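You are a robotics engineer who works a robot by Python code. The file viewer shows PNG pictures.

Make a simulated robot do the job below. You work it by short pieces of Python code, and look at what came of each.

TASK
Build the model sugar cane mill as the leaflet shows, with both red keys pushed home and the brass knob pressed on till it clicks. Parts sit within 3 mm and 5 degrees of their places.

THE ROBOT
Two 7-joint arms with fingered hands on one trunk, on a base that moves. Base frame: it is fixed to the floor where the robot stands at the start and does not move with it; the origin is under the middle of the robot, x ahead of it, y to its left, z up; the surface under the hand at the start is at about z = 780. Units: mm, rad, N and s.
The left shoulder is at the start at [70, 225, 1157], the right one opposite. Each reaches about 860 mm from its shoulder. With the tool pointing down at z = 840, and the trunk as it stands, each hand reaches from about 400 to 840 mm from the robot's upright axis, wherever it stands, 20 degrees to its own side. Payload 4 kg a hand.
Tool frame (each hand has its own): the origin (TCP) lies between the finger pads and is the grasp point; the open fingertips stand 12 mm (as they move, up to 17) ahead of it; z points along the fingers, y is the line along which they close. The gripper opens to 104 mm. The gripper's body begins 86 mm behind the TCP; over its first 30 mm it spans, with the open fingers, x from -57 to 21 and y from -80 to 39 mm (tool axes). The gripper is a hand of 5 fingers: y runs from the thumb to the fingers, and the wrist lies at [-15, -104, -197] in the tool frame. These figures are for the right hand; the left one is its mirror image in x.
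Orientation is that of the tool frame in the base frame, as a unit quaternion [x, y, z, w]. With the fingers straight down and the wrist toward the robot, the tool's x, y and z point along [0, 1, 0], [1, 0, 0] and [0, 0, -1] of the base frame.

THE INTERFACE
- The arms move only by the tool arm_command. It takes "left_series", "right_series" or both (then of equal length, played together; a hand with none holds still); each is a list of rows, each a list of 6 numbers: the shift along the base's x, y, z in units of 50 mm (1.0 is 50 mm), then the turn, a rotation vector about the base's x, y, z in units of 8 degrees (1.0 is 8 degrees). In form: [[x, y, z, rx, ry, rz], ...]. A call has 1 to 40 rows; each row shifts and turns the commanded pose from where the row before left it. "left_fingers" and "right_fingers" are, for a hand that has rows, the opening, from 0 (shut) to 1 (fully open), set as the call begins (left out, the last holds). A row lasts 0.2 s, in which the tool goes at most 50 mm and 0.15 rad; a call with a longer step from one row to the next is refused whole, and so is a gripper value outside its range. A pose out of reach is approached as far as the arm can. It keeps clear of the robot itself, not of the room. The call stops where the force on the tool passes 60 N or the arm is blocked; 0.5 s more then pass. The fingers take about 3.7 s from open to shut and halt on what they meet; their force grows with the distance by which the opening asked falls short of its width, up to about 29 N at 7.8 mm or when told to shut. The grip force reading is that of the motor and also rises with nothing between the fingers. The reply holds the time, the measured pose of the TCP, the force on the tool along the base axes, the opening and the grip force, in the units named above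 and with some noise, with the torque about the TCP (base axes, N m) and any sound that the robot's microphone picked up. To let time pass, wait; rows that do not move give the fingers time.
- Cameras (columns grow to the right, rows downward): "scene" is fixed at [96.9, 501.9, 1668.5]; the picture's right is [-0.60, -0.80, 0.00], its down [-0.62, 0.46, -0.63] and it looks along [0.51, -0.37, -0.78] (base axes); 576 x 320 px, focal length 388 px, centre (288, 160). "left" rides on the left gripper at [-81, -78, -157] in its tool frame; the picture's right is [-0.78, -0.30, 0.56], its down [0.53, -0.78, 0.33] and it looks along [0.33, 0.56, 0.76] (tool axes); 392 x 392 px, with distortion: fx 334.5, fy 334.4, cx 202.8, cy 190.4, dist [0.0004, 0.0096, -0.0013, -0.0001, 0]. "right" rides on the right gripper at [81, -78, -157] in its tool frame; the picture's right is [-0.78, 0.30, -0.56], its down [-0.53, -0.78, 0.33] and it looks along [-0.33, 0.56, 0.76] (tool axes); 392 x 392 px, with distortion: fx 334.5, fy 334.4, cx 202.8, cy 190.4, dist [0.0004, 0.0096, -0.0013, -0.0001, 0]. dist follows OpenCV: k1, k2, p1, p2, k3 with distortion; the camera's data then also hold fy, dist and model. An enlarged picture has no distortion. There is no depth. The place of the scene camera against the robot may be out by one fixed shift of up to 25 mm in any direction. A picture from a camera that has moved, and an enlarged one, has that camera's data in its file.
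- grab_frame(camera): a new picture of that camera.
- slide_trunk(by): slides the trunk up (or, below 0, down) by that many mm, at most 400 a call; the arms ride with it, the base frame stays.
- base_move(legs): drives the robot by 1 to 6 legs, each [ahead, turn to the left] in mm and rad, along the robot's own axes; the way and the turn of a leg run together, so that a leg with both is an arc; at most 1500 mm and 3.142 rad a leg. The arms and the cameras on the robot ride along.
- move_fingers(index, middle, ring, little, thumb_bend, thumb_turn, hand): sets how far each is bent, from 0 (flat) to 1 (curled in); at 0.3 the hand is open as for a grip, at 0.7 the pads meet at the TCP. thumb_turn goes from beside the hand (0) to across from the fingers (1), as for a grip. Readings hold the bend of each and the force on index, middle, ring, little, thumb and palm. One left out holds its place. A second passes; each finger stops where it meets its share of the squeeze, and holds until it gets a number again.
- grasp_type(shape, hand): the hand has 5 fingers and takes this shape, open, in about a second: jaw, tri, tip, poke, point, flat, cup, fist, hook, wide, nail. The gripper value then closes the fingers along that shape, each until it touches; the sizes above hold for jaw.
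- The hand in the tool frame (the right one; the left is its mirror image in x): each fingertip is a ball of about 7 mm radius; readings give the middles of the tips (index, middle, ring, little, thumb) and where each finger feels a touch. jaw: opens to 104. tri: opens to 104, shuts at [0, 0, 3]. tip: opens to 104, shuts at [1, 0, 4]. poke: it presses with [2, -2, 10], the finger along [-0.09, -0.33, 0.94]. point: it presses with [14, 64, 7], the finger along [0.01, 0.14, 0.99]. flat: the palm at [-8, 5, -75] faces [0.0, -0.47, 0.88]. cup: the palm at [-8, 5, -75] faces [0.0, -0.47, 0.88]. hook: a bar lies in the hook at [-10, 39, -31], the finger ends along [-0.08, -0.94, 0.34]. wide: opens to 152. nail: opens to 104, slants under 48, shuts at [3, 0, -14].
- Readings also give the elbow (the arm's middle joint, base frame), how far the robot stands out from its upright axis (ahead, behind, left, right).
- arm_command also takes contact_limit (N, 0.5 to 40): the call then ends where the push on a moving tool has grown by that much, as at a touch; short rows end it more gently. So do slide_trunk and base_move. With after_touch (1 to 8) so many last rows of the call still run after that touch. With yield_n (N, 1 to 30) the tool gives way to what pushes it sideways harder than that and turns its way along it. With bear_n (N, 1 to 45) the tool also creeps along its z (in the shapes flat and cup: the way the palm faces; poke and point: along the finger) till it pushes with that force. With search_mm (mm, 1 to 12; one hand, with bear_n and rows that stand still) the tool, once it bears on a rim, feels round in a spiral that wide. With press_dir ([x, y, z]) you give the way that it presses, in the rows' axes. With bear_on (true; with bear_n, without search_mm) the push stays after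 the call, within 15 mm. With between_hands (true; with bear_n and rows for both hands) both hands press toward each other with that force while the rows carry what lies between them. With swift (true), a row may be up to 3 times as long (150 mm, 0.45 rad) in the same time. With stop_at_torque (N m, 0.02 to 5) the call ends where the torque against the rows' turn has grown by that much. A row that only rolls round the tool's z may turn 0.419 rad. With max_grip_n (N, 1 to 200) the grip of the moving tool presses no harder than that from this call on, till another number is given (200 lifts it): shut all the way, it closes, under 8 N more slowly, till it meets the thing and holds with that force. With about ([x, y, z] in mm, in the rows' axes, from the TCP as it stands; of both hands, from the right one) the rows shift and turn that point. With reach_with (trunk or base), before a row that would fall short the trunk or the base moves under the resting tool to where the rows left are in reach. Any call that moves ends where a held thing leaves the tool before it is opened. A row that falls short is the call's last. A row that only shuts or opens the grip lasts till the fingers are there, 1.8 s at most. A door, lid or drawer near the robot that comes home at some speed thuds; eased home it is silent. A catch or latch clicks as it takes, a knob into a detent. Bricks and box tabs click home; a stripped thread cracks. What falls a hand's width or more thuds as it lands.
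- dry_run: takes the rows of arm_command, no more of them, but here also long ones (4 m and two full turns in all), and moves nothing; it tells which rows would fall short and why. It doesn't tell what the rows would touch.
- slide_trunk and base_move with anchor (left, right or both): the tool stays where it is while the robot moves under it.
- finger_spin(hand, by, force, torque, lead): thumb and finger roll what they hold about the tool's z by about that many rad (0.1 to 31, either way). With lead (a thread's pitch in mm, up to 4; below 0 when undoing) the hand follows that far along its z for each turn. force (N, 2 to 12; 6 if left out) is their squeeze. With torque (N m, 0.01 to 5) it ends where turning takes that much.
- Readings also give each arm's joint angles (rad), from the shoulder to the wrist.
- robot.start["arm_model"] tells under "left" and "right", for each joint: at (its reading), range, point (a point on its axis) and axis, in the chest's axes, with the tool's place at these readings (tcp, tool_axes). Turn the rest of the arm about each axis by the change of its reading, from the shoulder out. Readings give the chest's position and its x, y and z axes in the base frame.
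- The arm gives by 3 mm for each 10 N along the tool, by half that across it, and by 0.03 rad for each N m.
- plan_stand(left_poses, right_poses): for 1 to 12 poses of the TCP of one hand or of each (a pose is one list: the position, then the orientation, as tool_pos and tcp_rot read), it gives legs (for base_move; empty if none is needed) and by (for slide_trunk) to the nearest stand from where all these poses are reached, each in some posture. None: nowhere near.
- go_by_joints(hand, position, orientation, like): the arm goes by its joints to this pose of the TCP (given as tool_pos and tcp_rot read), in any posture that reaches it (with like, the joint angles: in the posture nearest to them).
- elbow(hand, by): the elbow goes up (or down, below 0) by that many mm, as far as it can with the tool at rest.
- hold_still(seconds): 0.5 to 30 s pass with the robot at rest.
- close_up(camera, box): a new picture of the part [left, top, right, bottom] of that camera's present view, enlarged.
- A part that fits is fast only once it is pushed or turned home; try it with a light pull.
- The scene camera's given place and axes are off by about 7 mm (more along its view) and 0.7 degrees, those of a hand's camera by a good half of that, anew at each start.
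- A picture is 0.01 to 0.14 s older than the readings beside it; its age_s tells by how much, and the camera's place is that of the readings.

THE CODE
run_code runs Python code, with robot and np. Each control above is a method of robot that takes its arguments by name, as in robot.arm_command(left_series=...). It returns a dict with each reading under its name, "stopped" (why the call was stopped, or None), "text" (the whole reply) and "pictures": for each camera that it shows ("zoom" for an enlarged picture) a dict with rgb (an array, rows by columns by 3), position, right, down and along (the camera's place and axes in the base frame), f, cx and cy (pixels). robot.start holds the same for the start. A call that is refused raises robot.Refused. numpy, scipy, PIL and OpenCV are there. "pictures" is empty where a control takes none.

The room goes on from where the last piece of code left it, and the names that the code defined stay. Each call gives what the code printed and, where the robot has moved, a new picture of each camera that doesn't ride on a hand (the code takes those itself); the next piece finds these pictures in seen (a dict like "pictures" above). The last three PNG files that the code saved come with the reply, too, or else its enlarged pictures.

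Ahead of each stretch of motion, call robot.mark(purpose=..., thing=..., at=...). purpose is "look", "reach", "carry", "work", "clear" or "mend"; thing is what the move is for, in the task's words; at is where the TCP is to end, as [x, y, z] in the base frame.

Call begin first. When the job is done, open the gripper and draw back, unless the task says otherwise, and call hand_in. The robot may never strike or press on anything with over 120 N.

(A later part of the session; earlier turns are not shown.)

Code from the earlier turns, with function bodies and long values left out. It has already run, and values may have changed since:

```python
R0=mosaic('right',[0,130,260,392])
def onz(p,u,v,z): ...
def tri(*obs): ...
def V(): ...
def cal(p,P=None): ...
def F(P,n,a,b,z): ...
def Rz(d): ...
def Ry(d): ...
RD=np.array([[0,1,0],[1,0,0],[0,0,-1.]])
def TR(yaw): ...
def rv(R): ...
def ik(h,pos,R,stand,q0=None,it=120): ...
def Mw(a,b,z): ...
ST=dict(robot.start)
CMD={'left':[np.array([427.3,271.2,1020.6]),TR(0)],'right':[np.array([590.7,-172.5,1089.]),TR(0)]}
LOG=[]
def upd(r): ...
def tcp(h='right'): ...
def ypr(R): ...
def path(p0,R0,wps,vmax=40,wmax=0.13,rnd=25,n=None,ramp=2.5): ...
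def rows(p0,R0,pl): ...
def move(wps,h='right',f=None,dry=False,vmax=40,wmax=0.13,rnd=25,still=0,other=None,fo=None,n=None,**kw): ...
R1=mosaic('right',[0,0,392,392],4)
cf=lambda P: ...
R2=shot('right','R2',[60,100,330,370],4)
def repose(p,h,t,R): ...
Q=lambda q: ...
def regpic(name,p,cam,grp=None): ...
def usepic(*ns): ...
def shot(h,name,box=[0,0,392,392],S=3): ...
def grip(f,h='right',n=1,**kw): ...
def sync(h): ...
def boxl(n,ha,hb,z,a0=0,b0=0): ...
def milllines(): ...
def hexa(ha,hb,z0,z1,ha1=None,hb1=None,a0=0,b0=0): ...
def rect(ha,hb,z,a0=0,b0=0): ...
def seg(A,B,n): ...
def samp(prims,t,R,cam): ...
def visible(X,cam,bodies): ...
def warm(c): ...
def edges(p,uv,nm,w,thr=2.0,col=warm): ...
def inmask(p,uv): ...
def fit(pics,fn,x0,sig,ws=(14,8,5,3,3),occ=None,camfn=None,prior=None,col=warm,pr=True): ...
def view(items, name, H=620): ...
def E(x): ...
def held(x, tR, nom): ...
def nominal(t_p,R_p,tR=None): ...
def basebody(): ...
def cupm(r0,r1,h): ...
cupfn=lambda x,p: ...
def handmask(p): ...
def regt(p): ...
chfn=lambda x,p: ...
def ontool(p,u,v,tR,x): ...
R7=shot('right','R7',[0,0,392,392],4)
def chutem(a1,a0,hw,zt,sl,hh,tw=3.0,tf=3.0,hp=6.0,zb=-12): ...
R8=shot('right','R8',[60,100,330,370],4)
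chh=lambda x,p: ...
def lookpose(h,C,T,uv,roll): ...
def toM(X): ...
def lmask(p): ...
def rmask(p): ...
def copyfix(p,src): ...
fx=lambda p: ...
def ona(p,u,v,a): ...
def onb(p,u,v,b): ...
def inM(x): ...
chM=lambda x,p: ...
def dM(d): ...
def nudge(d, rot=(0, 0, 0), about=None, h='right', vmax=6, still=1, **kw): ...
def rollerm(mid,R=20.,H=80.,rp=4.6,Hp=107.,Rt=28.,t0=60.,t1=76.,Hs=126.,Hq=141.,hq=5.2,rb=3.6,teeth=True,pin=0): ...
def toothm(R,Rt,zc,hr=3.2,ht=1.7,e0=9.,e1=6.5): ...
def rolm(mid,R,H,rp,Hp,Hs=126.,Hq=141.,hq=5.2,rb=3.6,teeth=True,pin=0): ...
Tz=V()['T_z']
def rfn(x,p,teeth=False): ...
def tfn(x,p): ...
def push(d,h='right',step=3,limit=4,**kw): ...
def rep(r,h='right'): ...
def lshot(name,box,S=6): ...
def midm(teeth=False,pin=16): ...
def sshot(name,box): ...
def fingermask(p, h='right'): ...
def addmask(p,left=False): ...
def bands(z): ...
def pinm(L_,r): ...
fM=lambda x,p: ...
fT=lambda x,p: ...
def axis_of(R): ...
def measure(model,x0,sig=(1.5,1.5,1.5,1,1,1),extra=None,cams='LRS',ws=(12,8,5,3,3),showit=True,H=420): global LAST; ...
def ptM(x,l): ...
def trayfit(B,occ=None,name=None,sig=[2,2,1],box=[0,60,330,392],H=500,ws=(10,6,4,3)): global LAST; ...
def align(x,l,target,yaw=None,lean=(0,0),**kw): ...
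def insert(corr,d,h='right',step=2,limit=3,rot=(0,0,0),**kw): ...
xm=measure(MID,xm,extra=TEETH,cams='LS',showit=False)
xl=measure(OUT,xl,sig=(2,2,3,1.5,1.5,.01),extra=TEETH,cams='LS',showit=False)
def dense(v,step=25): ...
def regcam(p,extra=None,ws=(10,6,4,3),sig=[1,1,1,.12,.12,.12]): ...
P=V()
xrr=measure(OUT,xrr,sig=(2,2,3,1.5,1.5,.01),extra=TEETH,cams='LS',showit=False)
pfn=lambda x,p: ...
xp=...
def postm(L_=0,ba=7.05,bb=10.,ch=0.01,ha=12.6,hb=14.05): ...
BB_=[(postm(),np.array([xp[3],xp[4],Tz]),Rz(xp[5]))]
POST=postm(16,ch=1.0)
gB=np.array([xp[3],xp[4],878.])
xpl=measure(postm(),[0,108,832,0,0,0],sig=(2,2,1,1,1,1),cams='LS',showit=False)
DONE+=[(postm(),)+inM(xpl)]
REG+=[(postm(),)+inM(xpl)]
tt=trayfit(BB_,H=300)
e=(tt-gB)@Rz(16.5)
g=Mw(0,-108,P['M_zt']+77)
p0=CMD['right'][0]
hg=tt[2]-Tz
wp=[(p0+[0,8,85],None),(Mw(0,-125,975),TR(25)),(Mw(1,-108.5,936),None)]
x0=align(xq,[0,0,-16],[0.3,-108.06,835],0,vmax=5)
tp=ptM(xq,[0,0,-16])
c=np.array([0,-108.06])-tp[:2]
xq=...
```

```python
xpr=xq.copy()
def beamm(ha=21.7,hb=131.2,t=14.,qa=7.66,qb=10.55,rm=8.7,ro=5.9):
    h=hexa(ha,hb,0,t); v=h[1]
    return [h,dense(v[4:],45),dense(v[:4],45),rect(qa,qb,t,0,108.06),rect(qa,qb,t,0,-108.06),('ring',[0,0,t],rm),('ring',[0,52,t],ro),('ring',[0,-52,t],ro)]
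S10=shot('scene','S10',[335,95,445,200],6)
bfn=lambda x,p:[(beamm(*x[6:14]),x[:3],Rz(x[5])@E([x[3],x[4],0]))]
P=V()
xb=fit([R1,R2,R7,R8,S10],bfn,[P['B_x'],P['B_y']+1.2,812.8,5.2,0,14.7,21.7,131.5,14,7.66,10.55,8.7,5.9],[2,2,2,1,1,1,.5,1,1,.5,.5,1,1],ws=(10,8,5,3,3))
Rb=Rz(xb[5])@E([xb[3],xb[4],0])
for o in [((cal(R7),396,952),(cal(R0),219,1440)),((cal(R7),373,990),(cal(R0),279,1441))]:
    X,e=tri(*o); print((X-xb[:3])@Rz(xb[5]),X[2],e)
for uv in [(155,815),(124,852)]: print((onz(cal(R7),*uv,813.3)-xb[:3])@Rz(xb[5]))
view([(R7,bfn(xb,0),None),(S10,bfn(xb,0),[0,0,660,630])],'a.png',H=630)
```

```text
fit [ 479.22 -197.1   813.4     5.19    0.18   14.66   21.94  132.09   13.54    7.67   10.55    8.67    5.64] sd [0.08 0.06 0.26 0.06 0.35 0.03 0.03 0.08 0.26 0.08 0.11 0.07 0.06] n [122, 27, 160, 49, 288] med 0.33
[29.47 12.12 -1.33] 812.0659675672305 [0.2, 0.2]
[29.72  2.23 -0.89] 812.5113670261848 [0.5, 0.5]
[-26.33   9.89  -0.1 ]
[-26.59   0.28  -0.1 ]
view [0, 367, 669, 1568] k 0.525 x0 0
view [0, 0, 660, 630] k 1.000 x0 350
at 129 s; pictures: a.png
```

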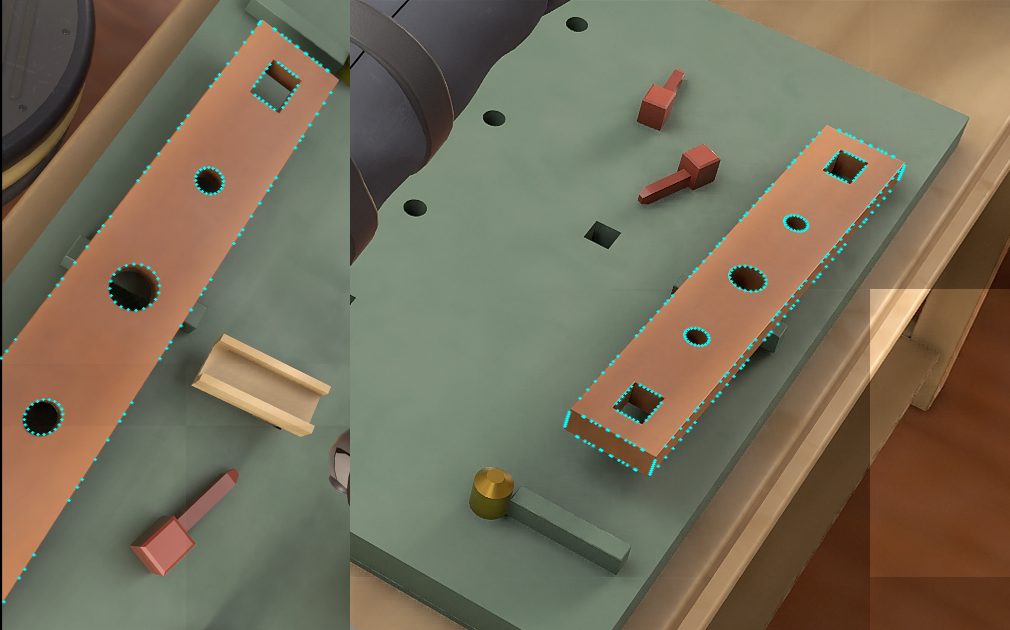

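```python
p0=CMD['right'][0]
robot.mark(purpose='clear',thing='right post',at=(p0+[0,0,70]).tolist())
grip(0.36)
gb=xb[:3]+Rb@[0.5,0,11.3]; Rgb=Rb@RD
robot.mark(purpose='reach',thing='top beam',at=gb.tolist())
wp=[(p0+dM([0,-3,90]),None),(gb+[0,60,110],Rgb),(gb+[0,0,45],None)]
r=move(wp,vmax=45,f=0.55,still=1)
xpr=measure(postm(),[0,-108,832,0,0,0],sig=(2,2,1,1,1,1),cams='LS',showit=False)
DONE+=[(postm(),)+inM(xpr)]; REG+=[(postm(),)+inM(xpr)]
BEAM=beamm(*xb[6:13]); BB=[(BEAM,xb[:3],Rb)]
tt=trayfit(BB,H=400,box=[0,0,392,392]); print((tt-gb)@Rb)
```

```text
t 130.0 stop: None | right [526.3 288.8 906.4] yaw 23.92 tilt [0.48 0.1 ] err [-0.33  0.17  0.64] F [-0.4, 0.6, -1.0] T [-0.03, 0.0, 0.03] w 38.6 ff [0.1, 0.0, 0.0, 0.0, 0.0, 0.0] {'right_mean force': [-0.27, -0.19, 1.19]}
tips [[8.6, 26.1, 4.7], [-8.0, 26.0, 3.7], [0.0, -27.4, 2.4]]
t 133.6 stop: None | right [ 481.3 -198.5  870.6] yaw 14.72 tilt [4.79 1.52] err [ 1.31 -0.54  0.95] F [0.6, 0.2, -0.1] T [-0.01, 0.05, -0.03] w 55.7 ff [0.0, 0.1, 0.0, 0.0, 0.0, 0.1] {}
fit [  -0.29 -108.41  832.26    0.02    0.2    -0.14] sd [0.22 0.11 0.04 0.07 0.12 0.29] n [212, 248] med 0.37
lean [ 0.2  -0.03]
fit [1.07 0.35 0.41] sd [0.09 0.07 0.23] n [126] med 0.42
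view [0, 470, 1251, 1506] k 0.386 x0 0
true tcp [ 480.23 -198.85  870.19] cmd [ 479.99 -197.96  869.65]
[-0.14  3.2  45.43]
at 134 s; pictures: scene, a.png
```

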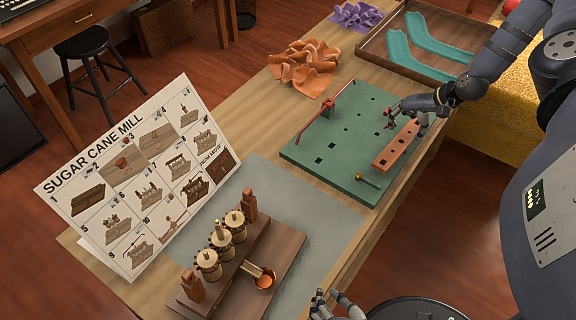

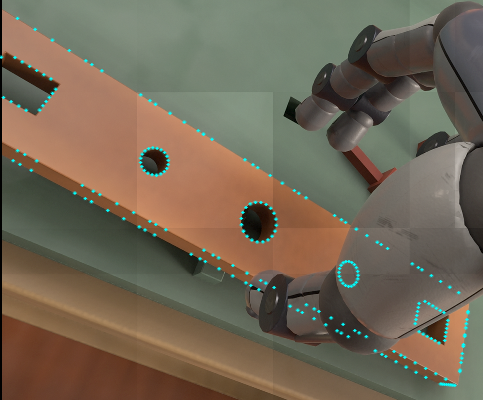

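```python
r=move([(gb+[0,0.4,0],None)],vmax=14,still=1)
tt=trayfit(BB,H=400,box=[0,0,392,392]); e=(tt-gb)@Rb; print(e)
```

```text
t 135.1 stop: None | right [ 477.8 -195.8  825.6] yaw 14.72 tilt [4.79 1.52] err [-2.19  1.76  0.95] F [-0.8, 0.2, -0.1] T [-0.01, -0.01, 0.0] w 55.7 ff [0.0, 0.0, 0.0, 0.0, 0.0, 0.0] {}
fit [-0.35  1.45  0.96] sd [0.06 0.05 0.12] n [141] med 0.33
view [0, 265, 1441, 1512] k 0.321 x0 0
true tcp [ 478.15 -197.25  824.64] cmd [ 479.99 -197.56  824.65]
[-1.6   1.14 -0.12]
at 135 s; pictures: scene, a.png
```

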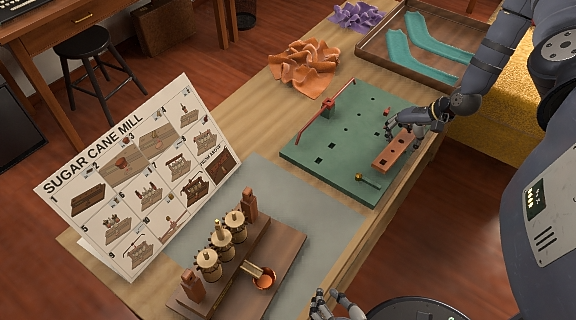

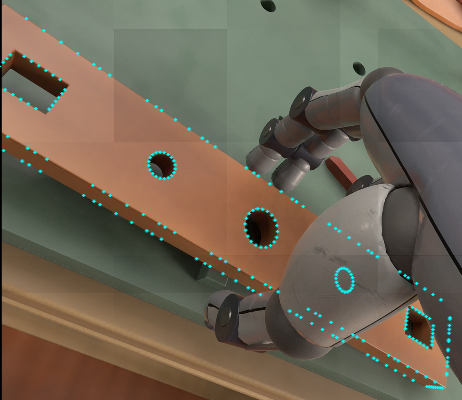

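```python
r=grip(0.25,max_grip_n=20)
assert min(np.array(ST['right_finger forces'])[[0,1,4]])>3
bnom=nominal(xb[:3],Rb,(tt,tcp()[1]))
g=Mw(0,0,918.3+11.3)
robot.mark(purpose='carry',thing='top beam',at=g.tolist())
p0=CMD['right'][0]
r=move([(p0+[0,0,20],None),(p0+[0,5,60],TR(15))],vmax=16,rnd=10)
Rh=shot('right','Rh',[0,0,392,392],4); Sh=shot('scene','Sh',[335,85,455,200],6)
for p in (Rh,Sh): addmask(p)
bh=lambda x,p:[(BEAM,)+held(x,p['tcpR'],bnom)]
xh=fit([Rh],bh,np.zeros(6),[2,2,1,2,2,2],ws=(24,16,10,6,4,3))
view([(Rh,bh(xh,Rh),None),(Sh,bh(xh,Sh),None)],'a.png',H=500)
```

```text
t 136.2 stop: None | right [ 478.1 -195.6  825.8] yaw 14.72 tilt [4.88 1.45] err [-1.89  1.96  1.15] F [0.2, -0.3, 0.5] T [0.0, 0.04, 0.02] w 39.7 ff [4.7, 3.9, 0.0, 0.0, 7.8, 0.1] {'right_mean force': [0.56, 0.26, 0.23], 'right_touch': [[7.3, 23.2, 4.6], [-9.0, 20.7, 4.2], None, None, [0.1, -22.1, 2.8]]}
tips [[9.0, 26.5, 4.0], [-8.8, 27.1, 4.2], [-0.2, -28.1, 3.0]]
t 137.9 stop: None | right [ 478.6 -191.8  884.6] yaw 14.95 tilt [-0.05 -0.25] err [-1.39  0.76 -0.05] F [0.7, -1.1, -1.4] T [0.01, -0.01, -0.02] w 36.9 ff [8.7, 9.8, 0.1, 0.1, 18.6, 0.1] {'right_touch': [[8.3, 21.9, 4.4], [-7.9, 21.8, 3.5], None, None, [-0.5, -22.0, 2.5]]}
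fit [-1.59  0.25 -0.16  0.03 -0.11  0.5 ] sd [0.08 0.06 0.16 0.09 0.26 0.04] n [131] med 0.23
view [0, 278, 1439, 1515] k 0.404 x0 0
view [189, 48, 627, 515] k 1.071 x0 581
at 138 s; pictures: scene, a.png
```

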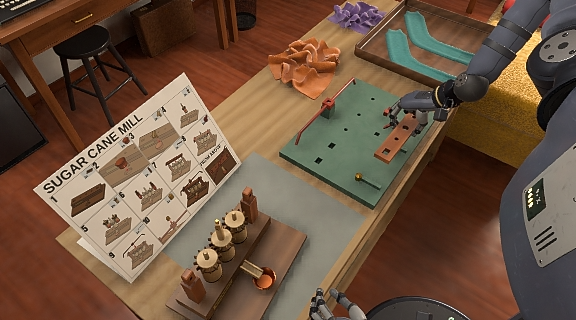

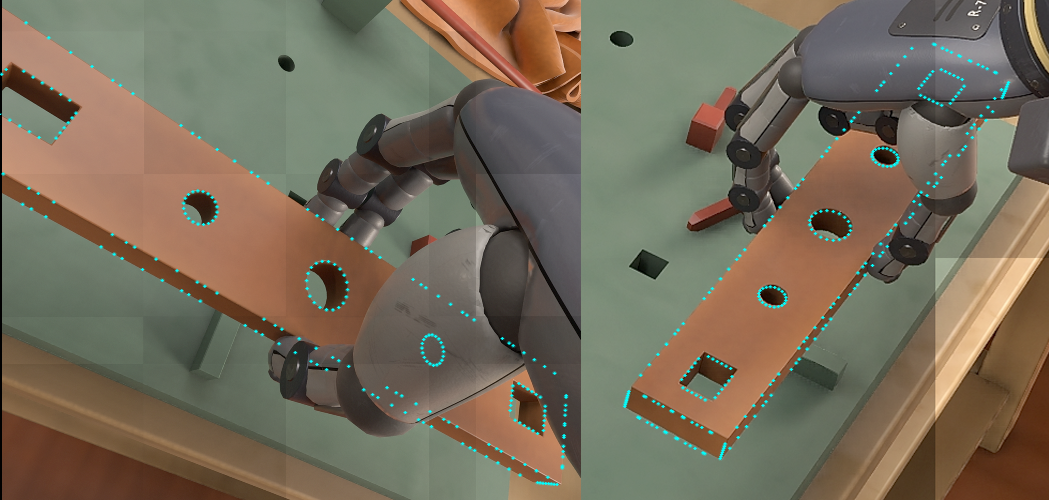

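```python
def hand_for(x,nom,t_p,R_p):
    D=E(x[3:6]); Hh=R_p@(D@nom[1]).T; return np.array(t_p)-Hh@(D@nom[0]+x[:3]),Hh@RD
th,Rh_=hand_for(xh,bnom,Mw(0,0,990),Rz(P['M_a']-0.3)); print(th,ypr(Rh_))
p0=CMD['right'][0]
wp=[(p0+[10,90,110],None),(Mw(0,-200,1025),Rh_),(th+[0,0,24],None),(th,None)]
r=move(wp,vmax=36,rnd=18,still=1)
tb,Rb2=held(xh,tcp(),bnom)
xq=measure(BEAM,np.r_[toM(tb),np.degrees(rv(Rz(-P['M_a'])@Rb2))],sig=(2,2,2,1,1,1),ws=(12,8,5,3,3),H=380)
print('shaft',ptM(xm,[0,0,126]),'L',ptM(xl,[0,0,105]),'R',ptM(xrr,[0,0,105]),'posts',ptM(xpl,[0,0,118]),ptM(xpr,[0,0,118]))
```

```text
[ 478.04  387.4  1001.34] (np.float64(24.29545034283555), array([-0.16,  0.03]))
t 139.2 stop: None | right [ 487.8 -131.9  958.6] yaw 14.95 tilt [-0.05 -0.25] err [   9.76 -519.3   -42.74] F [0.9, 0.9, -2.2] T [0.03, -0.03, 0.0] w 36.8 ff [8.8, 9.7, 0.0, 0.1, 18.5, 0.0] {'right_touch': [[9.5, 21.7, 3.8], [-7.7, 22.8, 4.2], None, None, [0.5, -21.6, 3.4]], 'right hand out of reach, approached as far as the arm can': 'row 4 (row 4: joint 4 at its end (1 is at the shoulder); short by 9.0 mm and 0.0 rad)'}
Traceback (most recent call last):
  File "code46", line 11, in measure
    if 'L' in cams: pics.append(lshot(f'L{n}',bx(LREF,392,392,22)))
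                                ~~~~~^^^^^^^^^^^^^^^^^^^^^^^^^^^^^
  File "code44", line 10, in lshot
    p=shot('left',name,box,S); copyfix(p,LREF); p['hide']=[lmask(p)]; d=np.linalg.norm(p['orig']['position']-LREF['orig']['position'])
  File "code17", line 12, in shot
    p=mosaic(h,box,S); regpic(name,p,h,None if h=='scene' else 'g'+name)
  File "code2", line 9, in mosaic
    out=np.zeros((int((b-t)*S),int((r_-l)*S),3),np.uint8)
ValueError: negative dimensions are not allowed
at 139 s; pictures: scene
```

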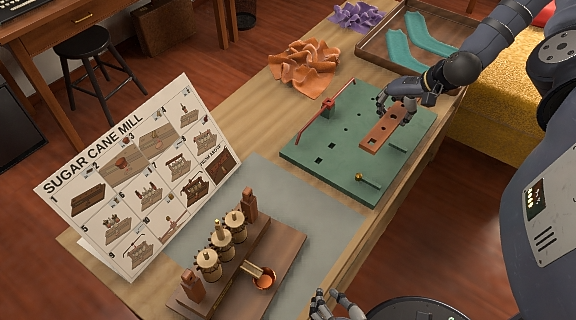

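```python
def cmdpose(h='right'):
    r=robot.dry_run(**{h+'_series':[[0]*6]}); k=[k for k in r if 'fingertips' in k][0]
    return (np.array(r[k])-np.array(ST[h+'_fingertips'])@tcp(h)[1].T).mean(0),r['text'][:100]
print(cmdpose(),tcp()[0],path(p0,TR(15),wp,36,0.13,18)[3][0])
CMD['right']=[tcp()[0],TR(15)]
_move=move
def move(wps,h='right',dry=False,**kw):
    if dry: return _move(wps,h=h,dry=True,**kw)
    if np.linalg.norm(np.array(wps[-1][0])-CMD[h][0])>30:
        pl=path(*CMD[h],wps,kw.get('vmax',40),kw.get('wmax',0.13),kw.get('rnd',25))
        r=robot.dry_run(**{h+'_series':rows(*CMD[h],pl)}); assert 'every row is in reach' in r['text'],r['text']
    return _move(wps,h=h,**kw)
wp=[([545,-50,1005],None),(Mw(0,-200,1025),Rh_),(th+[0,0,26],None),(th+[0,0,4],None)]
move(wp,vmax=36,rnd=18,dry=True)
```

```text
(array([ 487.28, -132.55,  959.12]), 'every row is in reach\nright fingertips at the last pose, as now bent (base frame): [[510.0, -117.0, ') [ 487.8 -131.9  958.6] [ 487.33 -126.52  965.36]
19 rows: every row is in reach
right
at 139 s; pictures: scene
```

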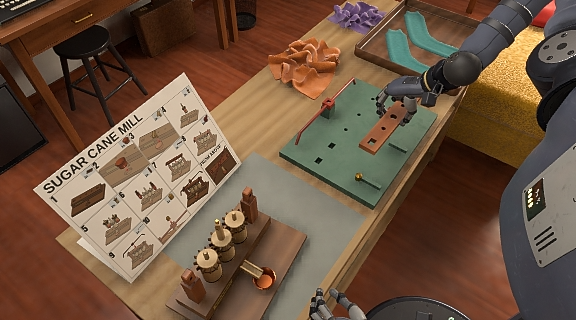

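```python
CMD['right'][0]=np.array([487.4,-132.4,959.0])
r=move(wp,vmax=36,rnd=18,still=1); print(cmdpose()[0],CMD['right'][0])
tb,Rb2=held(xh,tcp(),bnom)
xq=measure(BEAM,np.r_[toM(tb),np.degrees(rv(Rz(-P['M_a'])@Rb2))],sig=(2,2,2,1,1,1),ws=(12,8,5,3,3),H=380)
print('shaft',ptM(xm,[0,0,126]),'L',ptM(xl,[0,0,105]),'R',ptM(xrr,[0,0,105]),'posts',ptM(xpl,[0,0,118]),ptM(xpr,[0,0,118]))
```

```text
t 143.5 stop: None | right [ 477.1  388.2 1004.6] yaw 24.50 tilt [-0.06 -0.1 ] err [-0.94  0.8  -0.74] F [0.2, 0.7, -1.2] T [0.02, -0.02, -0.03] w 36.1 ff [9.1, 8.9, 0.0, 0.1, 18.2, 0.0] {'right_touch': [[8.6, 21.8, 3.6], [-8.0, 21.5, 3.5], None, None, [1.5, -21.3, 4.0]]}
[ 477.68  386.89 1005.12] [ 478.04  387.4  1005.34]
LEFT MOVED 0.5099019513592606
fit [ 0.84  1.14 -0.45  0.03  0.05 -0.13] sd [0.25 0.23 0.22 0.04 0.05 0.04] n [414] med 0.42
fit [ -1.37   0.09 993.91   0.24  -0.04  -1.77] sd [0.05 0.07 0.06 0.05 0.11 0.04] n [46, 117, 148] med 0.50
lean [-0.04 -0.24]
view [103, 0, 1422, 519] k 0.732 x0 0
view [0, 256, 1320, 1540] k 0.296 x0 965
view [42, 53, 729, 822] k 0.494 x0 1355
shaft [  0.07  -0.36 958.33] L [ -0.56  52.13 937.38] R [  0.01 -51.85 937.32] posts [ -0.27 107.67 950.3 ] [   0.12 -108.46  950.26]
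at 144 s; pictures: scene, a.png
```

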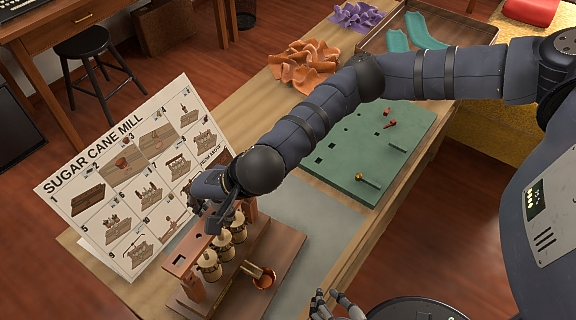

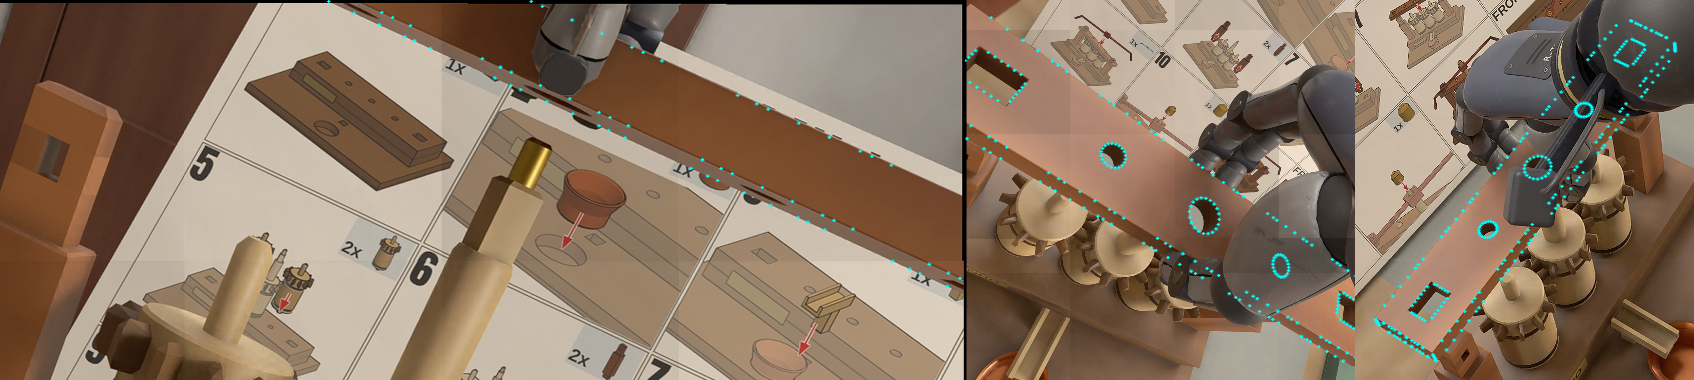

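```python
x0=align(xq,[0,0,0],[0,-0.3,977],0.1,vmax=6)
xq=measure(BEAM,x0,sig=(2,2,2,1,1,1),H=300)
def beamerr(x): 
    for n,b,T in (('L',108.06,ptM(xpl,[0,0,118])),('M',0,ptM(xm,[0,0,126])),('R',-108.06,ptM(xpr,[0,0,118]))): print(n,(ptM(x,[0,b,0])-T),end=' ')
    print()
beamerr(xq)
```

```text
t 145.0 stop: None | right [478.8 387.7 986.4] yaw 26.09 tilt [ 0.1  -0.06] err [-0.56  0.02 -2.02] F [-0.6, 0.0, -0.4] T [0.02, -0.02, 0.04] w 35.9 ff [9.2, 9.5, 0.0, 0.0, 19.1, 0.1] {'right_touch': [[7.8, 21.0, 3.8], [-8.3, 22.5, 4.2], None, None, [-1.6, -23.1, 2.5]]}
fit [ 0.25 -0.81 -1.09 -0.02  0.12 -0.13] sd [0.26 0.24 0.23 0.04 0.05 0.04] n [356] med 0.42
fit [  0.93  -0.2  976.99  -0.12  -0.54   1.1 ] sd [0.05 0.05 0.04 0.04 0.11 0.03] n [69, 112, 145] med 0.49
lean [-0.54  0.11]
view [95, 0, 1452, 611] k 0.491 x0 0
view [0, 276, 1320, 1523] k 0.241 x0 666
view [49, 48, 694, 824] k 0.387 x0 983
L [-0.88  0.17 26.46] M [ 0.86  0.16 18.66] R [ 2.89  0.22 26.96]
at 145 s; pictures: scene, a.png
```

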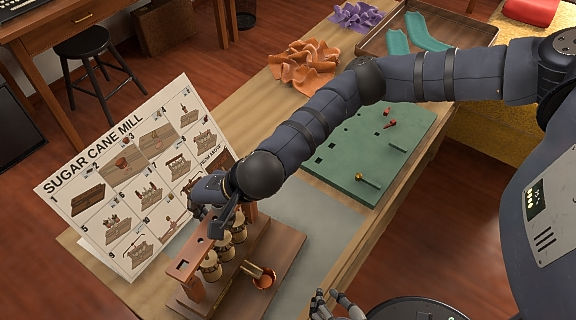

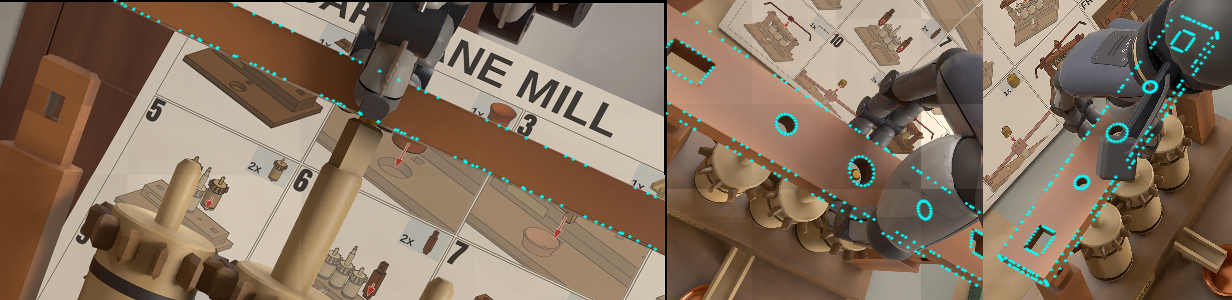

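```python
r=insert([-0.8,-0.15,-1],[0,0,-20.5],rot=(0.1,0.4,-0.7),step=2.5,limit=2.5)
x0=xq.copy(); x0[:3]=[0,-0.3,xq[2]+tcp()[0][2]-LOG[-2]['right_tool_pos'][2]]; x0[3:]=[0,0,0.2]
xq=measure(BEAM,x0,sig=(2,2,2,1,1,1),H=300,ws=(16,12,8,5,3,3)); beamerr(xq)
```

```text
t 147.3 stop: None | right [477.7 387.5 965.8] yaw 25.58 tilt [-0.33  0.34] err [-1.    0.29 -1.12] F [0.0, 0.2, -1.4] T [-0.02, 0.02, -0.02] w 35.9 ff [9.3, 9.6, 0.1, 0.1, 18.9, 0.0] {'right_touch': [[8.3, 22.6, 4.0], [-7.9, 22.1, 3.8], None, None, [-1.5, -21.6, 2.2]]}
went 20.6
fit [-0.2  -0.05 -0.62  0.05  0.14 -0.14] sd [0.16 0.11 0.2  0.03 0.04 0.03] n [384] med 0.37
fit [ -0.52  -0.08 955.46  -0.35   0.32   0.67] sd [0.05 0.05 0.03 0.02 0.09 0.03] n [179, 111, 146] med 0.34
lean [0.32 0.35]
view [86, 0, 1488, 724] k 0.414 x0 0
view [0, 277, 1320, 1523] k 0.241 x0 580
view [49, 50, 684, 816] k 0.392 x0 897
L [-1.51  0.3   4.51] M [-0.59  0.28 -2.87] R [0.62 0.33 5.86]
at 147 s; pictures: scene, a.png
```

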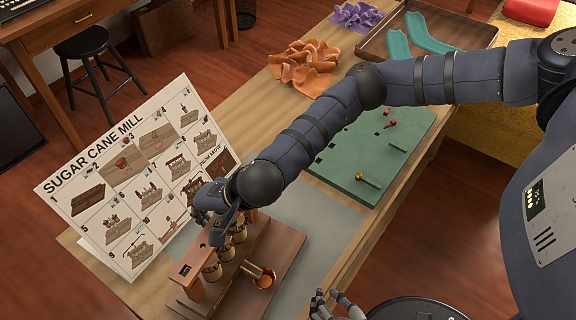

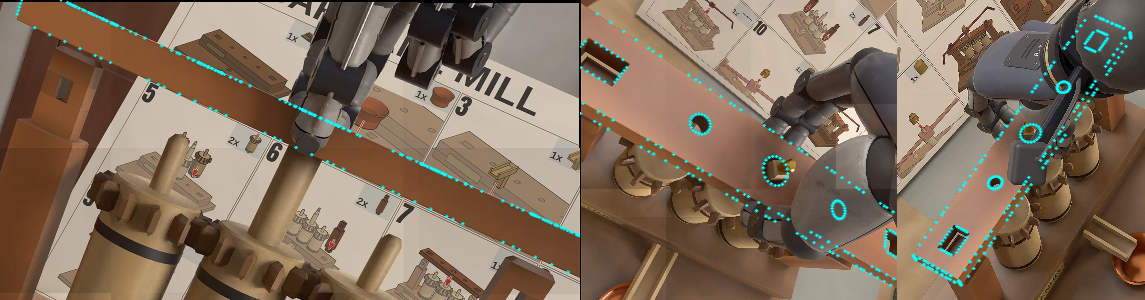

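```python
r=insert([0.5,-0.25,-0.5],[0,0,-38],rot=(0.3,-0.1,-0.55),step=2,limit=3.5)
x0=xq.copy(); x0[:3]=[0,-0.3,xq[2]+tcp()[0][2]-LOG[-2]['right_tool_pos'][2]]; x0[3:]=[0,0,0.1]
xq=measure(BEAM,x0,sig=(2,2,2,1,1,1),H=300,ws=(16,12,8,5,3,3)); beamerr(xq)
```

```text
t 151.6 stop: None | right [478.5 387.3 929. ] yaw 25.16 tilt [-0.39  0.25] err [-0.75  0.11  0.58] F [-1.2, -0.4, 0.4] T [-0.01, -0.03, -0.03] w 35.9 ff [9.3, 9.5, 0.0, 0.0, 19.2, 0.0] {'right_touch': [[8.1, 21.9, 3.9], [-8.2, 22.2, 3.9], None, None, [-1.3, -21.9, 3.4]]}
went 36.8
fit [ 0.07 -0.35 -0.2   0.01  0.06  0.01] sd [0.11 0.09 0.09 0.02 0.03 0.02] n [451] med 0.55
fit [  0.48  -0.73 918.27   0.02   0.26   0.27] sd [0.05 0.06 0.03 0.02 0.1  0.04] n [168, 88, 124] med 0.43
lean [ 0.26 -0.02]
view [99, 96, 1559, 878] k 0.384 x0 0
view [0, 276, 1320, 1521] k 0.241 x0 560
view [49, 48, 666, 794] k 0.402 x0 878
L [  0.24  -0.33 -31.98] M [  0.41  -0.36 -40.06] R [  0.86  -0.32 -32.04]
at 152 s; pictures: scene, a.png
```

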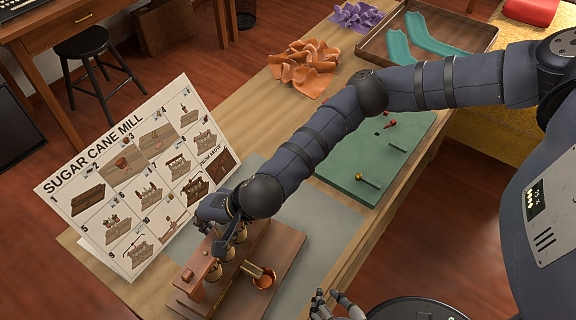

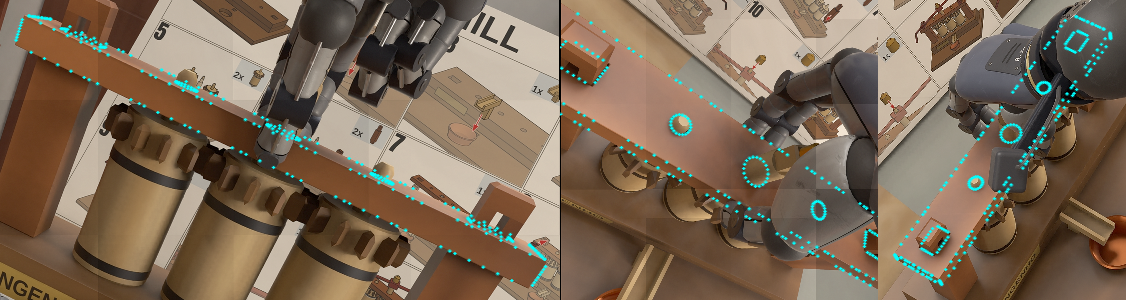

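```python
xbm=xq.copy()
def keym(hl=14,hw=6.7,hh=16.4,sl=25,sw=2.7,sh=8,tl=4,tw=1.2,th=3.):
    # origin: bottom of the head's front face; shank along +a
    tip=np.array([[sl,sw,0],[sl,-sw,0],[sl,-sw,sh],[sl,sw,sh],[sl+tl,tw,sh/2-th/2],[sl+tl,-tw,sh/2-th/2],[sl+tl,-tw,sh/2+th/2],[sl+tl,tw,sh/2+th/2]],float)
    return [hexa(hl/2,hw,0.3,hh-0.4,a0=-hl/2),hexa(sl/2,sw,0,sh,a0=sl/2),('hex',tip)]
k2=F(V(),'K2',7,0,Tz); c1=onz(cal(R0),877,1120,817.7); t1=onz(cal(R0),973,1122,807); a1=np.degrees(np.arctan2(*(t1-c1)[[1,0]])); print(c1,a1)
kfn=lambda x,p:[(keym(*x[6:15]),np.array([x[i],x[i+1],Tz]),Rz(x[i+2])) for i in (0,3)]
R1['hide']=[[(600,1200),(860,1160),(950,950),(1200,820),(1560,820),(1560,1560),(1300,1200),(1030,1360),(950,1402),(860,1378),(820,1402),(660,1372)]]
xk=fit([R0,R1,R7,S10],kfn,[c1[0],c1[1],a1,k2[0],k2[1],82,14,6.7,16.4,25,2.7,8,4,1.2,3],[2,2,3,2,2,3,1,.5,1,3,.5,1,2,.5,2],ws=(14,12,8,5,3,3))
view([(R0,kfn(xk,0),None),(R7,kfn(xk,0)[1:],None),(S10,kfn(xk,0),None)],'a.png',H=450)
view([(R8,None,[150,760,500,1080]),(S10,None,[270,50,390,220])],'b.png',H=450)
```

```text
[ 600.94 -270.41  817.7 ] -67.39844801302041
fit [ 601.32 -270.5   -67.99  556.15 -242.82   82.67   14.21    6.54   15.31   25.29    2.88    6.76    3.97    1.56    1.87] sd [0.06 0.09 0.14 0.04 0.07 0.11 0.09 0.04 0.13 0.09 0.04 0.12 0.1  0.07 0.39] n [351, 212, 169, 334] med 0.36
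view [491, 1045, 1013, 1390] k 1.304 x0 0
view [210, 1219, 495, 1503] k 1.585 x0 680
view [247, 29, 410, 242] k 2.113 x0 1131
view [150, 760, 500, 1080] k 1.406 x0 0
view [270, 50, 390, 220] k 2.647 x0 492
at 152 s; pictures: a.png, b.png
```

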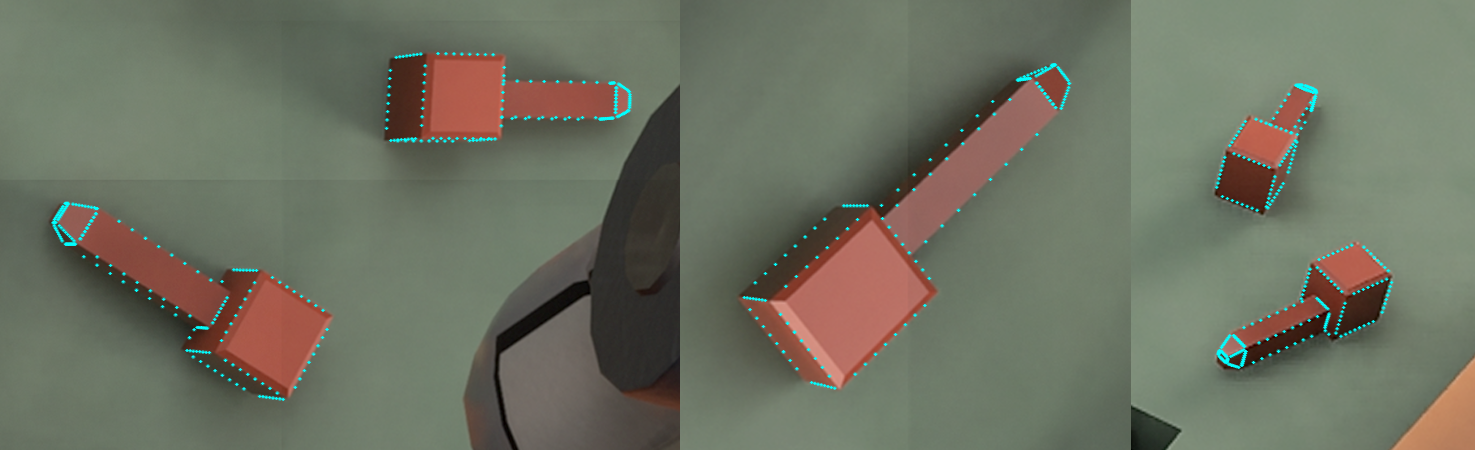

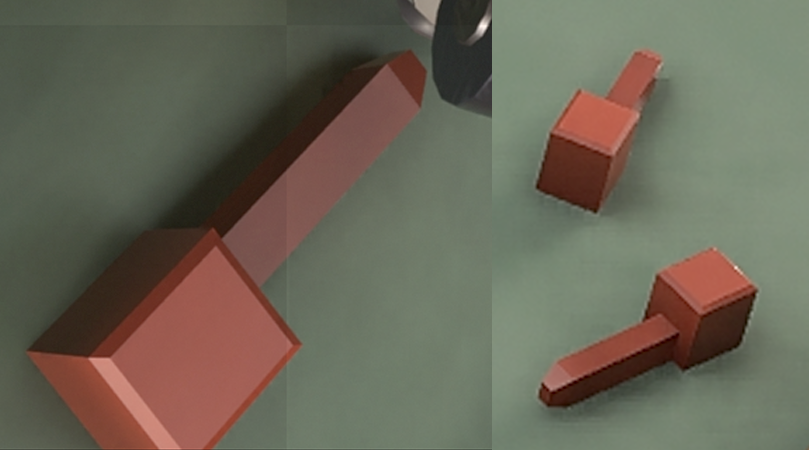

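```python
KEY=keym(14.2,6.5,15.8,25.3,2.8,7.0,4,1.5,3.0)
K1=(KEY,np.array([xk[0],xk[1],Tz]),Rz(xk[2])); K2=(KEY,np.array([xk[3],xk[4],Tz]),Rz(xk[5]))
st=(0,0,41.7,1291)
for th_ in (0,20,30,40):
    for nm_,p_,a_ in (('tray',K2[1]+[0,0,13],xk[5]),('R',Mw(-45,-108,946),25),('Rhome',Mw(-15,-108,946),25)):
        q,e,m,Pj=ik('right',p_,Rz(a_)@Ry(-th_)@TR(-90),st); print(th_,nm_,q,'e%.0f m%.2f j%d'%(e,m.min(),m.argmin()+1),Pj[3].round())
p0=CMD['right'][0]
robot.mark(purpose='clear',thing='top beam',at=(p0+[0,0,95]).tolist())
grip(0.55)
r=move([(p0+[0,0,95],None),(p0+dM([0,-70,105]),None)],vmax=36,rnd=15)
gk=K1[1]+K1[2]@[-7.8,0,13.0]; Rk=TR(xk[2]+90)
robot.mark(purpose='reach',thing='first red key',at=gk.tolist())
r=upd(robot.grasp_type(shape='tip',hand='right')); print(ST['right_fingertips'])
r=move([([590,-60,985],None),(gk+[-5,25,90],Rk),(gk+[0,0,32],None)],f=0.23,vmax=45,still=1); print(ST['right_fingertips'])
xbm=measure(BEAM,xbm,sig=(2,2,2,1,1,1),cams='LS',showit=False)
DONE+=[(BEAM,)+inM(xbm)]; REG+=[(BEAM,)+inM(xbm)]
tt=trayfit([K1,K2],H=0); print((tt-gk)@K1[2]); view([(LAST[0],[K1,K2],[300,300,1200,1200])],'a.png',H=600)
```

```text
0 tray [-0.56  0.23  0.73  1.95  0.3  -1.01  0.36] e0 m0.57 j4 [ 143. -290. 1013.]
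0 R [ 0.64 -0.47 -0.    1.21 -1.06 -2.09  1.75] e0 m-0.09 j6 [ 244.  117. 1067.]
0 Rhome [ 0.74 -0.43  0.03  1.07 -1.   -2.06  1.8 ] e0 m-0.05 j6 [ 272.  125. 1083.]
20 tray [-0.54  0.17  0.91  1.82  0.83 -0.92  0.08] e0 m0.57 j2 [ 133. -279. 1009.]
20 R [ 0.44 -0.38 -0.28  1.44 -1.01 -2.    1.98] e0 m0.01 j6 [ 226.   71. 1024.]
20 Rhome [ 0.53 -0.35 -0.26  1.33 -0.95 -1.98  2.02] e0 m0.03 j6 [ 252.   81. 1034.]
30 tray [-0.53  0.17  0.98  1.72  1.09 -0.92 -0.08] e0 m0.57 j2 [ 136. -276. 1006.]
30 R [ 0.36 -0.33 -0.39  1.51 -1.03 -1.93  2.12] e0 m0.07 j6 [ 221.   47. 1008.]
30 Rhome [ 0.45 -0.3  -0.37  1.41 -0.96 -1.91  2.15] e0 m0.09 j6 [ 247.   58. 1017.]
40 tray [-0.51  0.18  1.02  1.6   1.34 -0.95 -0.21] e0 m0.58 j2 [ 142. -275. 1005.]
40 R [ 0.3  -0.27 -0.49  1.55 -1.06 -1.86  2.28] e0 m0.13 j2 [218.  25. 995.]
40 Rhome [ 0.38 -0.25 -0.46  1.46 -1.   -1.85  2.3 ] e0 m0.15 j2 [ 243.   36. 1003.]
t 153.1 stop: None | right [479.6 387.2 928.8] yaw 25.16 tilt [-0.33  0.34] err [0.35 0.01 0.38] F [0.1, 0.3, 0.4] T [-0.02, 0.01, 0.02] w 57.2 ff [0.0, 0.0, 0.0, 0.0, 0.1, 0.0] {'right_mean force': [-0.02, -0.14, 0.53]}
tips [[9.0, 35.6, 3.5], [-8.4, 36.2, 4.0], [0.8, -37.4, 2.5]]
t 155.0 stop: None | right [ 509.   323.4 1033.5] yaw 25.16 tilt [-0.17  0.38] err [ 0.13 -0.37  0.08] F [0.1, 0.0, 0.2] T [-0.02, 0.01, 0.0] w 57.3 ff [0.0, 0.0, 0.1, 0.1, 0.0, 0.0] {}
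[[1.6, 57.6, 3.2], [-9.7, -4.3, -42.2], [-25.3, -6.3, -54.7], [-36.3, -8.5, -62.9], [-0.2, -59.3, 2.2]]
t 160.0 stop: None | right [ 597.2 -264.4  845.6] yaw 22.27 tilt [0.03 0.25] err [-1.2  -1.13 -1.21] F [-0.9, -0.4, 0.0] T [0.01, -0.01, -0.01] w 21.9 ff [0.1, 0.1, 0.0, 0.0, 0.1, 0.0] {}
[[-0.2, 18.5, 4.1], [-8.5, -3.7, -48.0], [-25.3, -6.3, -54.7], [-36.5, -8.3, -61.3], [0.6, -19.0, 2.5]]
fit [  0.34  -0.56 918.22  -0.    -0.25   0.14] sd [0.07 0.07 0.03 0.02 0.1  0.05] n [210, 246] med 0.38
lean [-0.25  0.  ]
fit [0.09 0.11 0.36] sd [0.09 0.03 0.23] n [245] med 0.39
true tcp [ 597.11 -264.51  845.24] cmd [ 598.4  -263.27  846.81]
[ 0.67 -1.66 30.43]
view [300, 300, 1200, 1200] k 0.667 x0 0
at 160 s; pictures: scene, a.png
```

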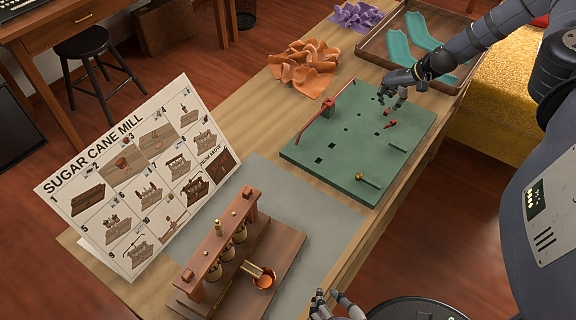

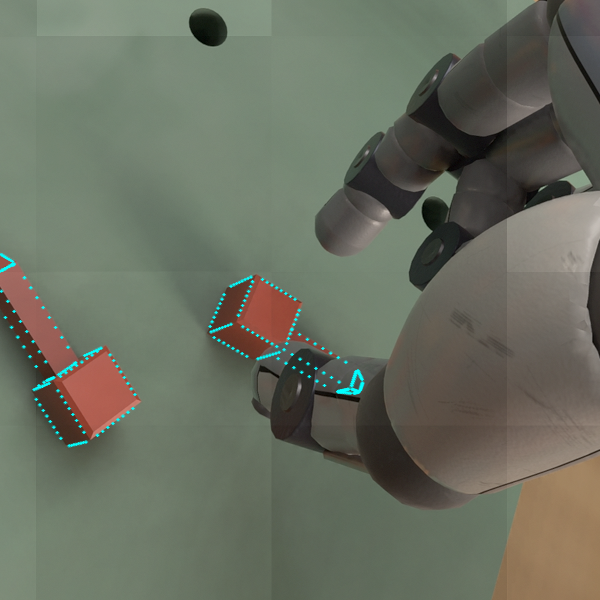

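```python
r=move([(gk+K1[2]@[-0.3,0.8,1.2],None)],vmax=10,still=1)
tt=trayfit([K1,K2],H=0); print((tt-gk)@K1[2]); view([(LAST[0],[K1,K2],[450,450,1050,1050])],'a.png',H=450)
```

```text
t 161.7 stop: None | right [ 598.9 -263.5  815.1] yaw 22.17 tilt [0.06 0.1 ] err [-0.13 -0.81 -0.91] F [0.1, 0.0, 0.1] T [0.03, 0.0, 0.01] w 21.9 ff [0.0, 0.0, 0.1, 0.0, 0.1, 0.0] {}
fit [ 0.67 -0.61  0.6 ] sd [0.08 0.03 0.18] n [243] med 0.49
true tcp [ 598.23 -262.89  814.5 ] cmd [ 599.03 -262.69  816.01]
[-0.41 -0.02 -0.31]
view [450, 450, 1050, 1050] k 0.750 x0 0
at 162 s; pictures: scene, a.png
```

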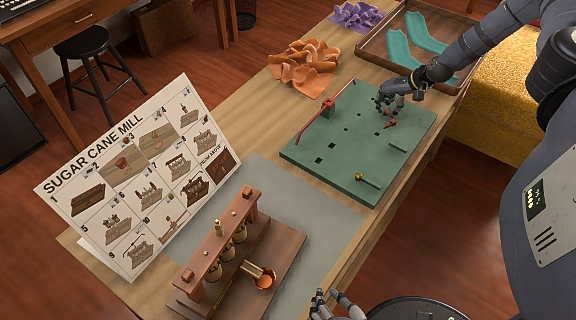

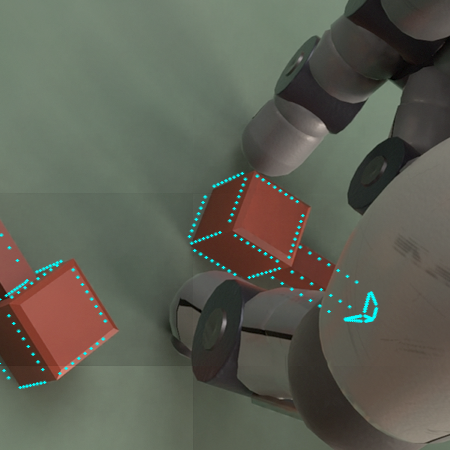

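```python
r=grip(0.0,max_grip_n=10)
knom=nominal(K1[1],K1[2],(tt,tcp()[1]))
robot.mark(purpose='carry',thing='first red key',at=Mw(-48,108,945.5).tolist())
p0=CMD['right'][0]
r=move([(p0+[0,0,40],None)],vmax=14)
Rh=shot('right','Rh',[100,150,300,350],6); Sh=shot('scene','Sh',[345,75,440,130],6)
for p in (Rh,Sh): addmask(p)
kh=lambda x,p:[(KEY,)+held(x,p['tcpR'],knom)]
def red(c): return (c[...,0]>1.5*c[...,1]+4)&(c[...,0]>1.6*c[...,2]+4)
Rh['hide']=[]
xh=fit([Rh],kh,np.zeros(6),[2,2,1,4,4,4],ws=(20,14,10,6,4,3),col=red)
view([(Rh,kh(xh,Rh),None),(Sh,kh(xh,Sh),None)],'a.png',H=450)
```

```text
t 163.2 stop: None | right [ 599.1 -263.6  815.1] yaw 22.17 tilt [0.03 0.25] err [ 0.07 -0.91 -0.91] F [-1.3, 0.4, -1.0] T [-0.03, 0.0, -0.02] w 11.5 ff [8.2, 0.1, 0.0, 0.0, 8.2, 0.0] {'right_mean force': [0.07, -0.02, 0.07], 'right_touch': [[0.1, 7.1, 4.2], None, None, None, [-0.8, -5.5, 1.8]]}
tips [[1.1, 12.2, 4.6], [-10.0, -3.6, -52.0], [0.0, -11.1, 2.0]]
t 164.7 stop: None | right [ 598.9 -263.5  854.9] yaw 22.17 tilt [0.06 0.1 ] err [-0.13 -0.81 -1.11] F [-0.5, -0.3, 0.6] T [0.0, 0.02, -0.01] w 11.4 ff [8.3, 0.0, 0.0, 0.1, 8.3, 0.1] {'right_touch': [[0.9, 6.9, 4.1], None, None, None, [-0.2, -6.0, 2.6]]}
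fit [ 0.93 -0.04  0.31  1.22  1.58  0.71] sd [0.33 0.3  0.6  0.43 0.62 0.36] n [58] med 0.43
view [427, 431, 875, 805] k 1.203 x0 0
view [201, 89, 328, 229] k 3.214 x0 539
at 165 s; pictures: scene, a.png
```

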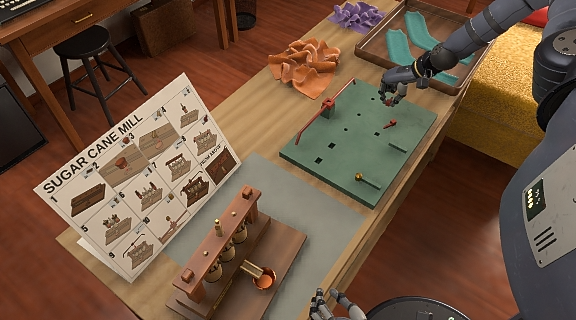

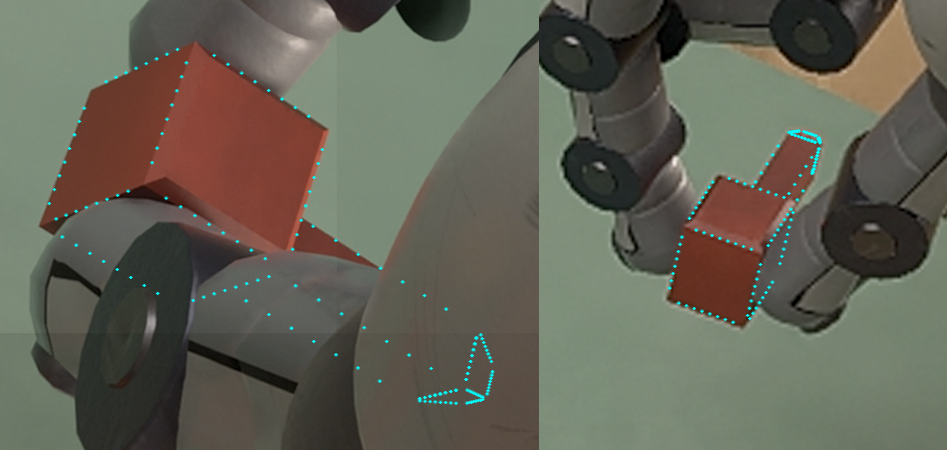

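```python
hL=ptM(xpl,[-7.07,0,99.5]); print(hL)
xh0=xh*[1,1,1,0.5,0,1]
th,Rt=hand_for(xh0,knom,Mw(-16-29.3,hL[1],936),Rz(P['M_a']-0.3)); print(th,ypr(Rt))
p0=CMD['right'][0]
wp=[(p0+[-5,70,110],TR(35)),(Mw(-60,-200,1020),TR(85)),(Mw(-80,70,1015),Rt),(th+dM([-12,0,22]),None),(th,None)]
r=move(wp,vmax=42,rnd=20,still=1)
tk,Rk2=held(xh,tcp(),knom); x0=np.r_[toM(tk),np.degrees(rv(Rz(-P['M_a'])@Rk2))]; print(x0)
Lk=lshot('Lk',[140,0,240,80]); Rk_=shot('right','Rk',[0,0,330,392],4); Sk=sshot('Sk',[150,225,246,310])
B=[(KEY,)+inM(x0),(postm(),)+inM(xpl)]
view([(Lk,B,[0,0,600,480]),(Rk_,B,[500,650,1100,1250]),(Sk,B,[50,50,500,500])],'a.png',H=520)
```

```text
[ -7.4  107.73 931.82]
[384.23 460.51 948.39] (np.float64(114.19414649793335), array([-0.  , -0.53]))
t 170.9 stop: None | right [383.9 459.6 947.2] yaw 114.24 tilt [ 0.23 -0.54] err [-0.33 -0.91 -1.19] F [-0.5, -0.7, -0.7] T [0.04, 0.0, 0.0] w 11.4 ff [8.3, 0.1, 0.0, 0.0, 8.2, 0.0] {'right_touch': [[0.9, 7.5, 4.0], None, None, None, [0.0, -4.0, 2.0]]}
[-46.1  106.74 934.74  -1.36   0.52  -0.26]
view [0, 0, 600, 480] k 1.083 x0 0
view [500, 650, 1100, 1250] k 0.867 x0 650
view [50, 50, 500, 500] k 1.156 x0 1170
at 171 s; pictures: scene, a.png
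```

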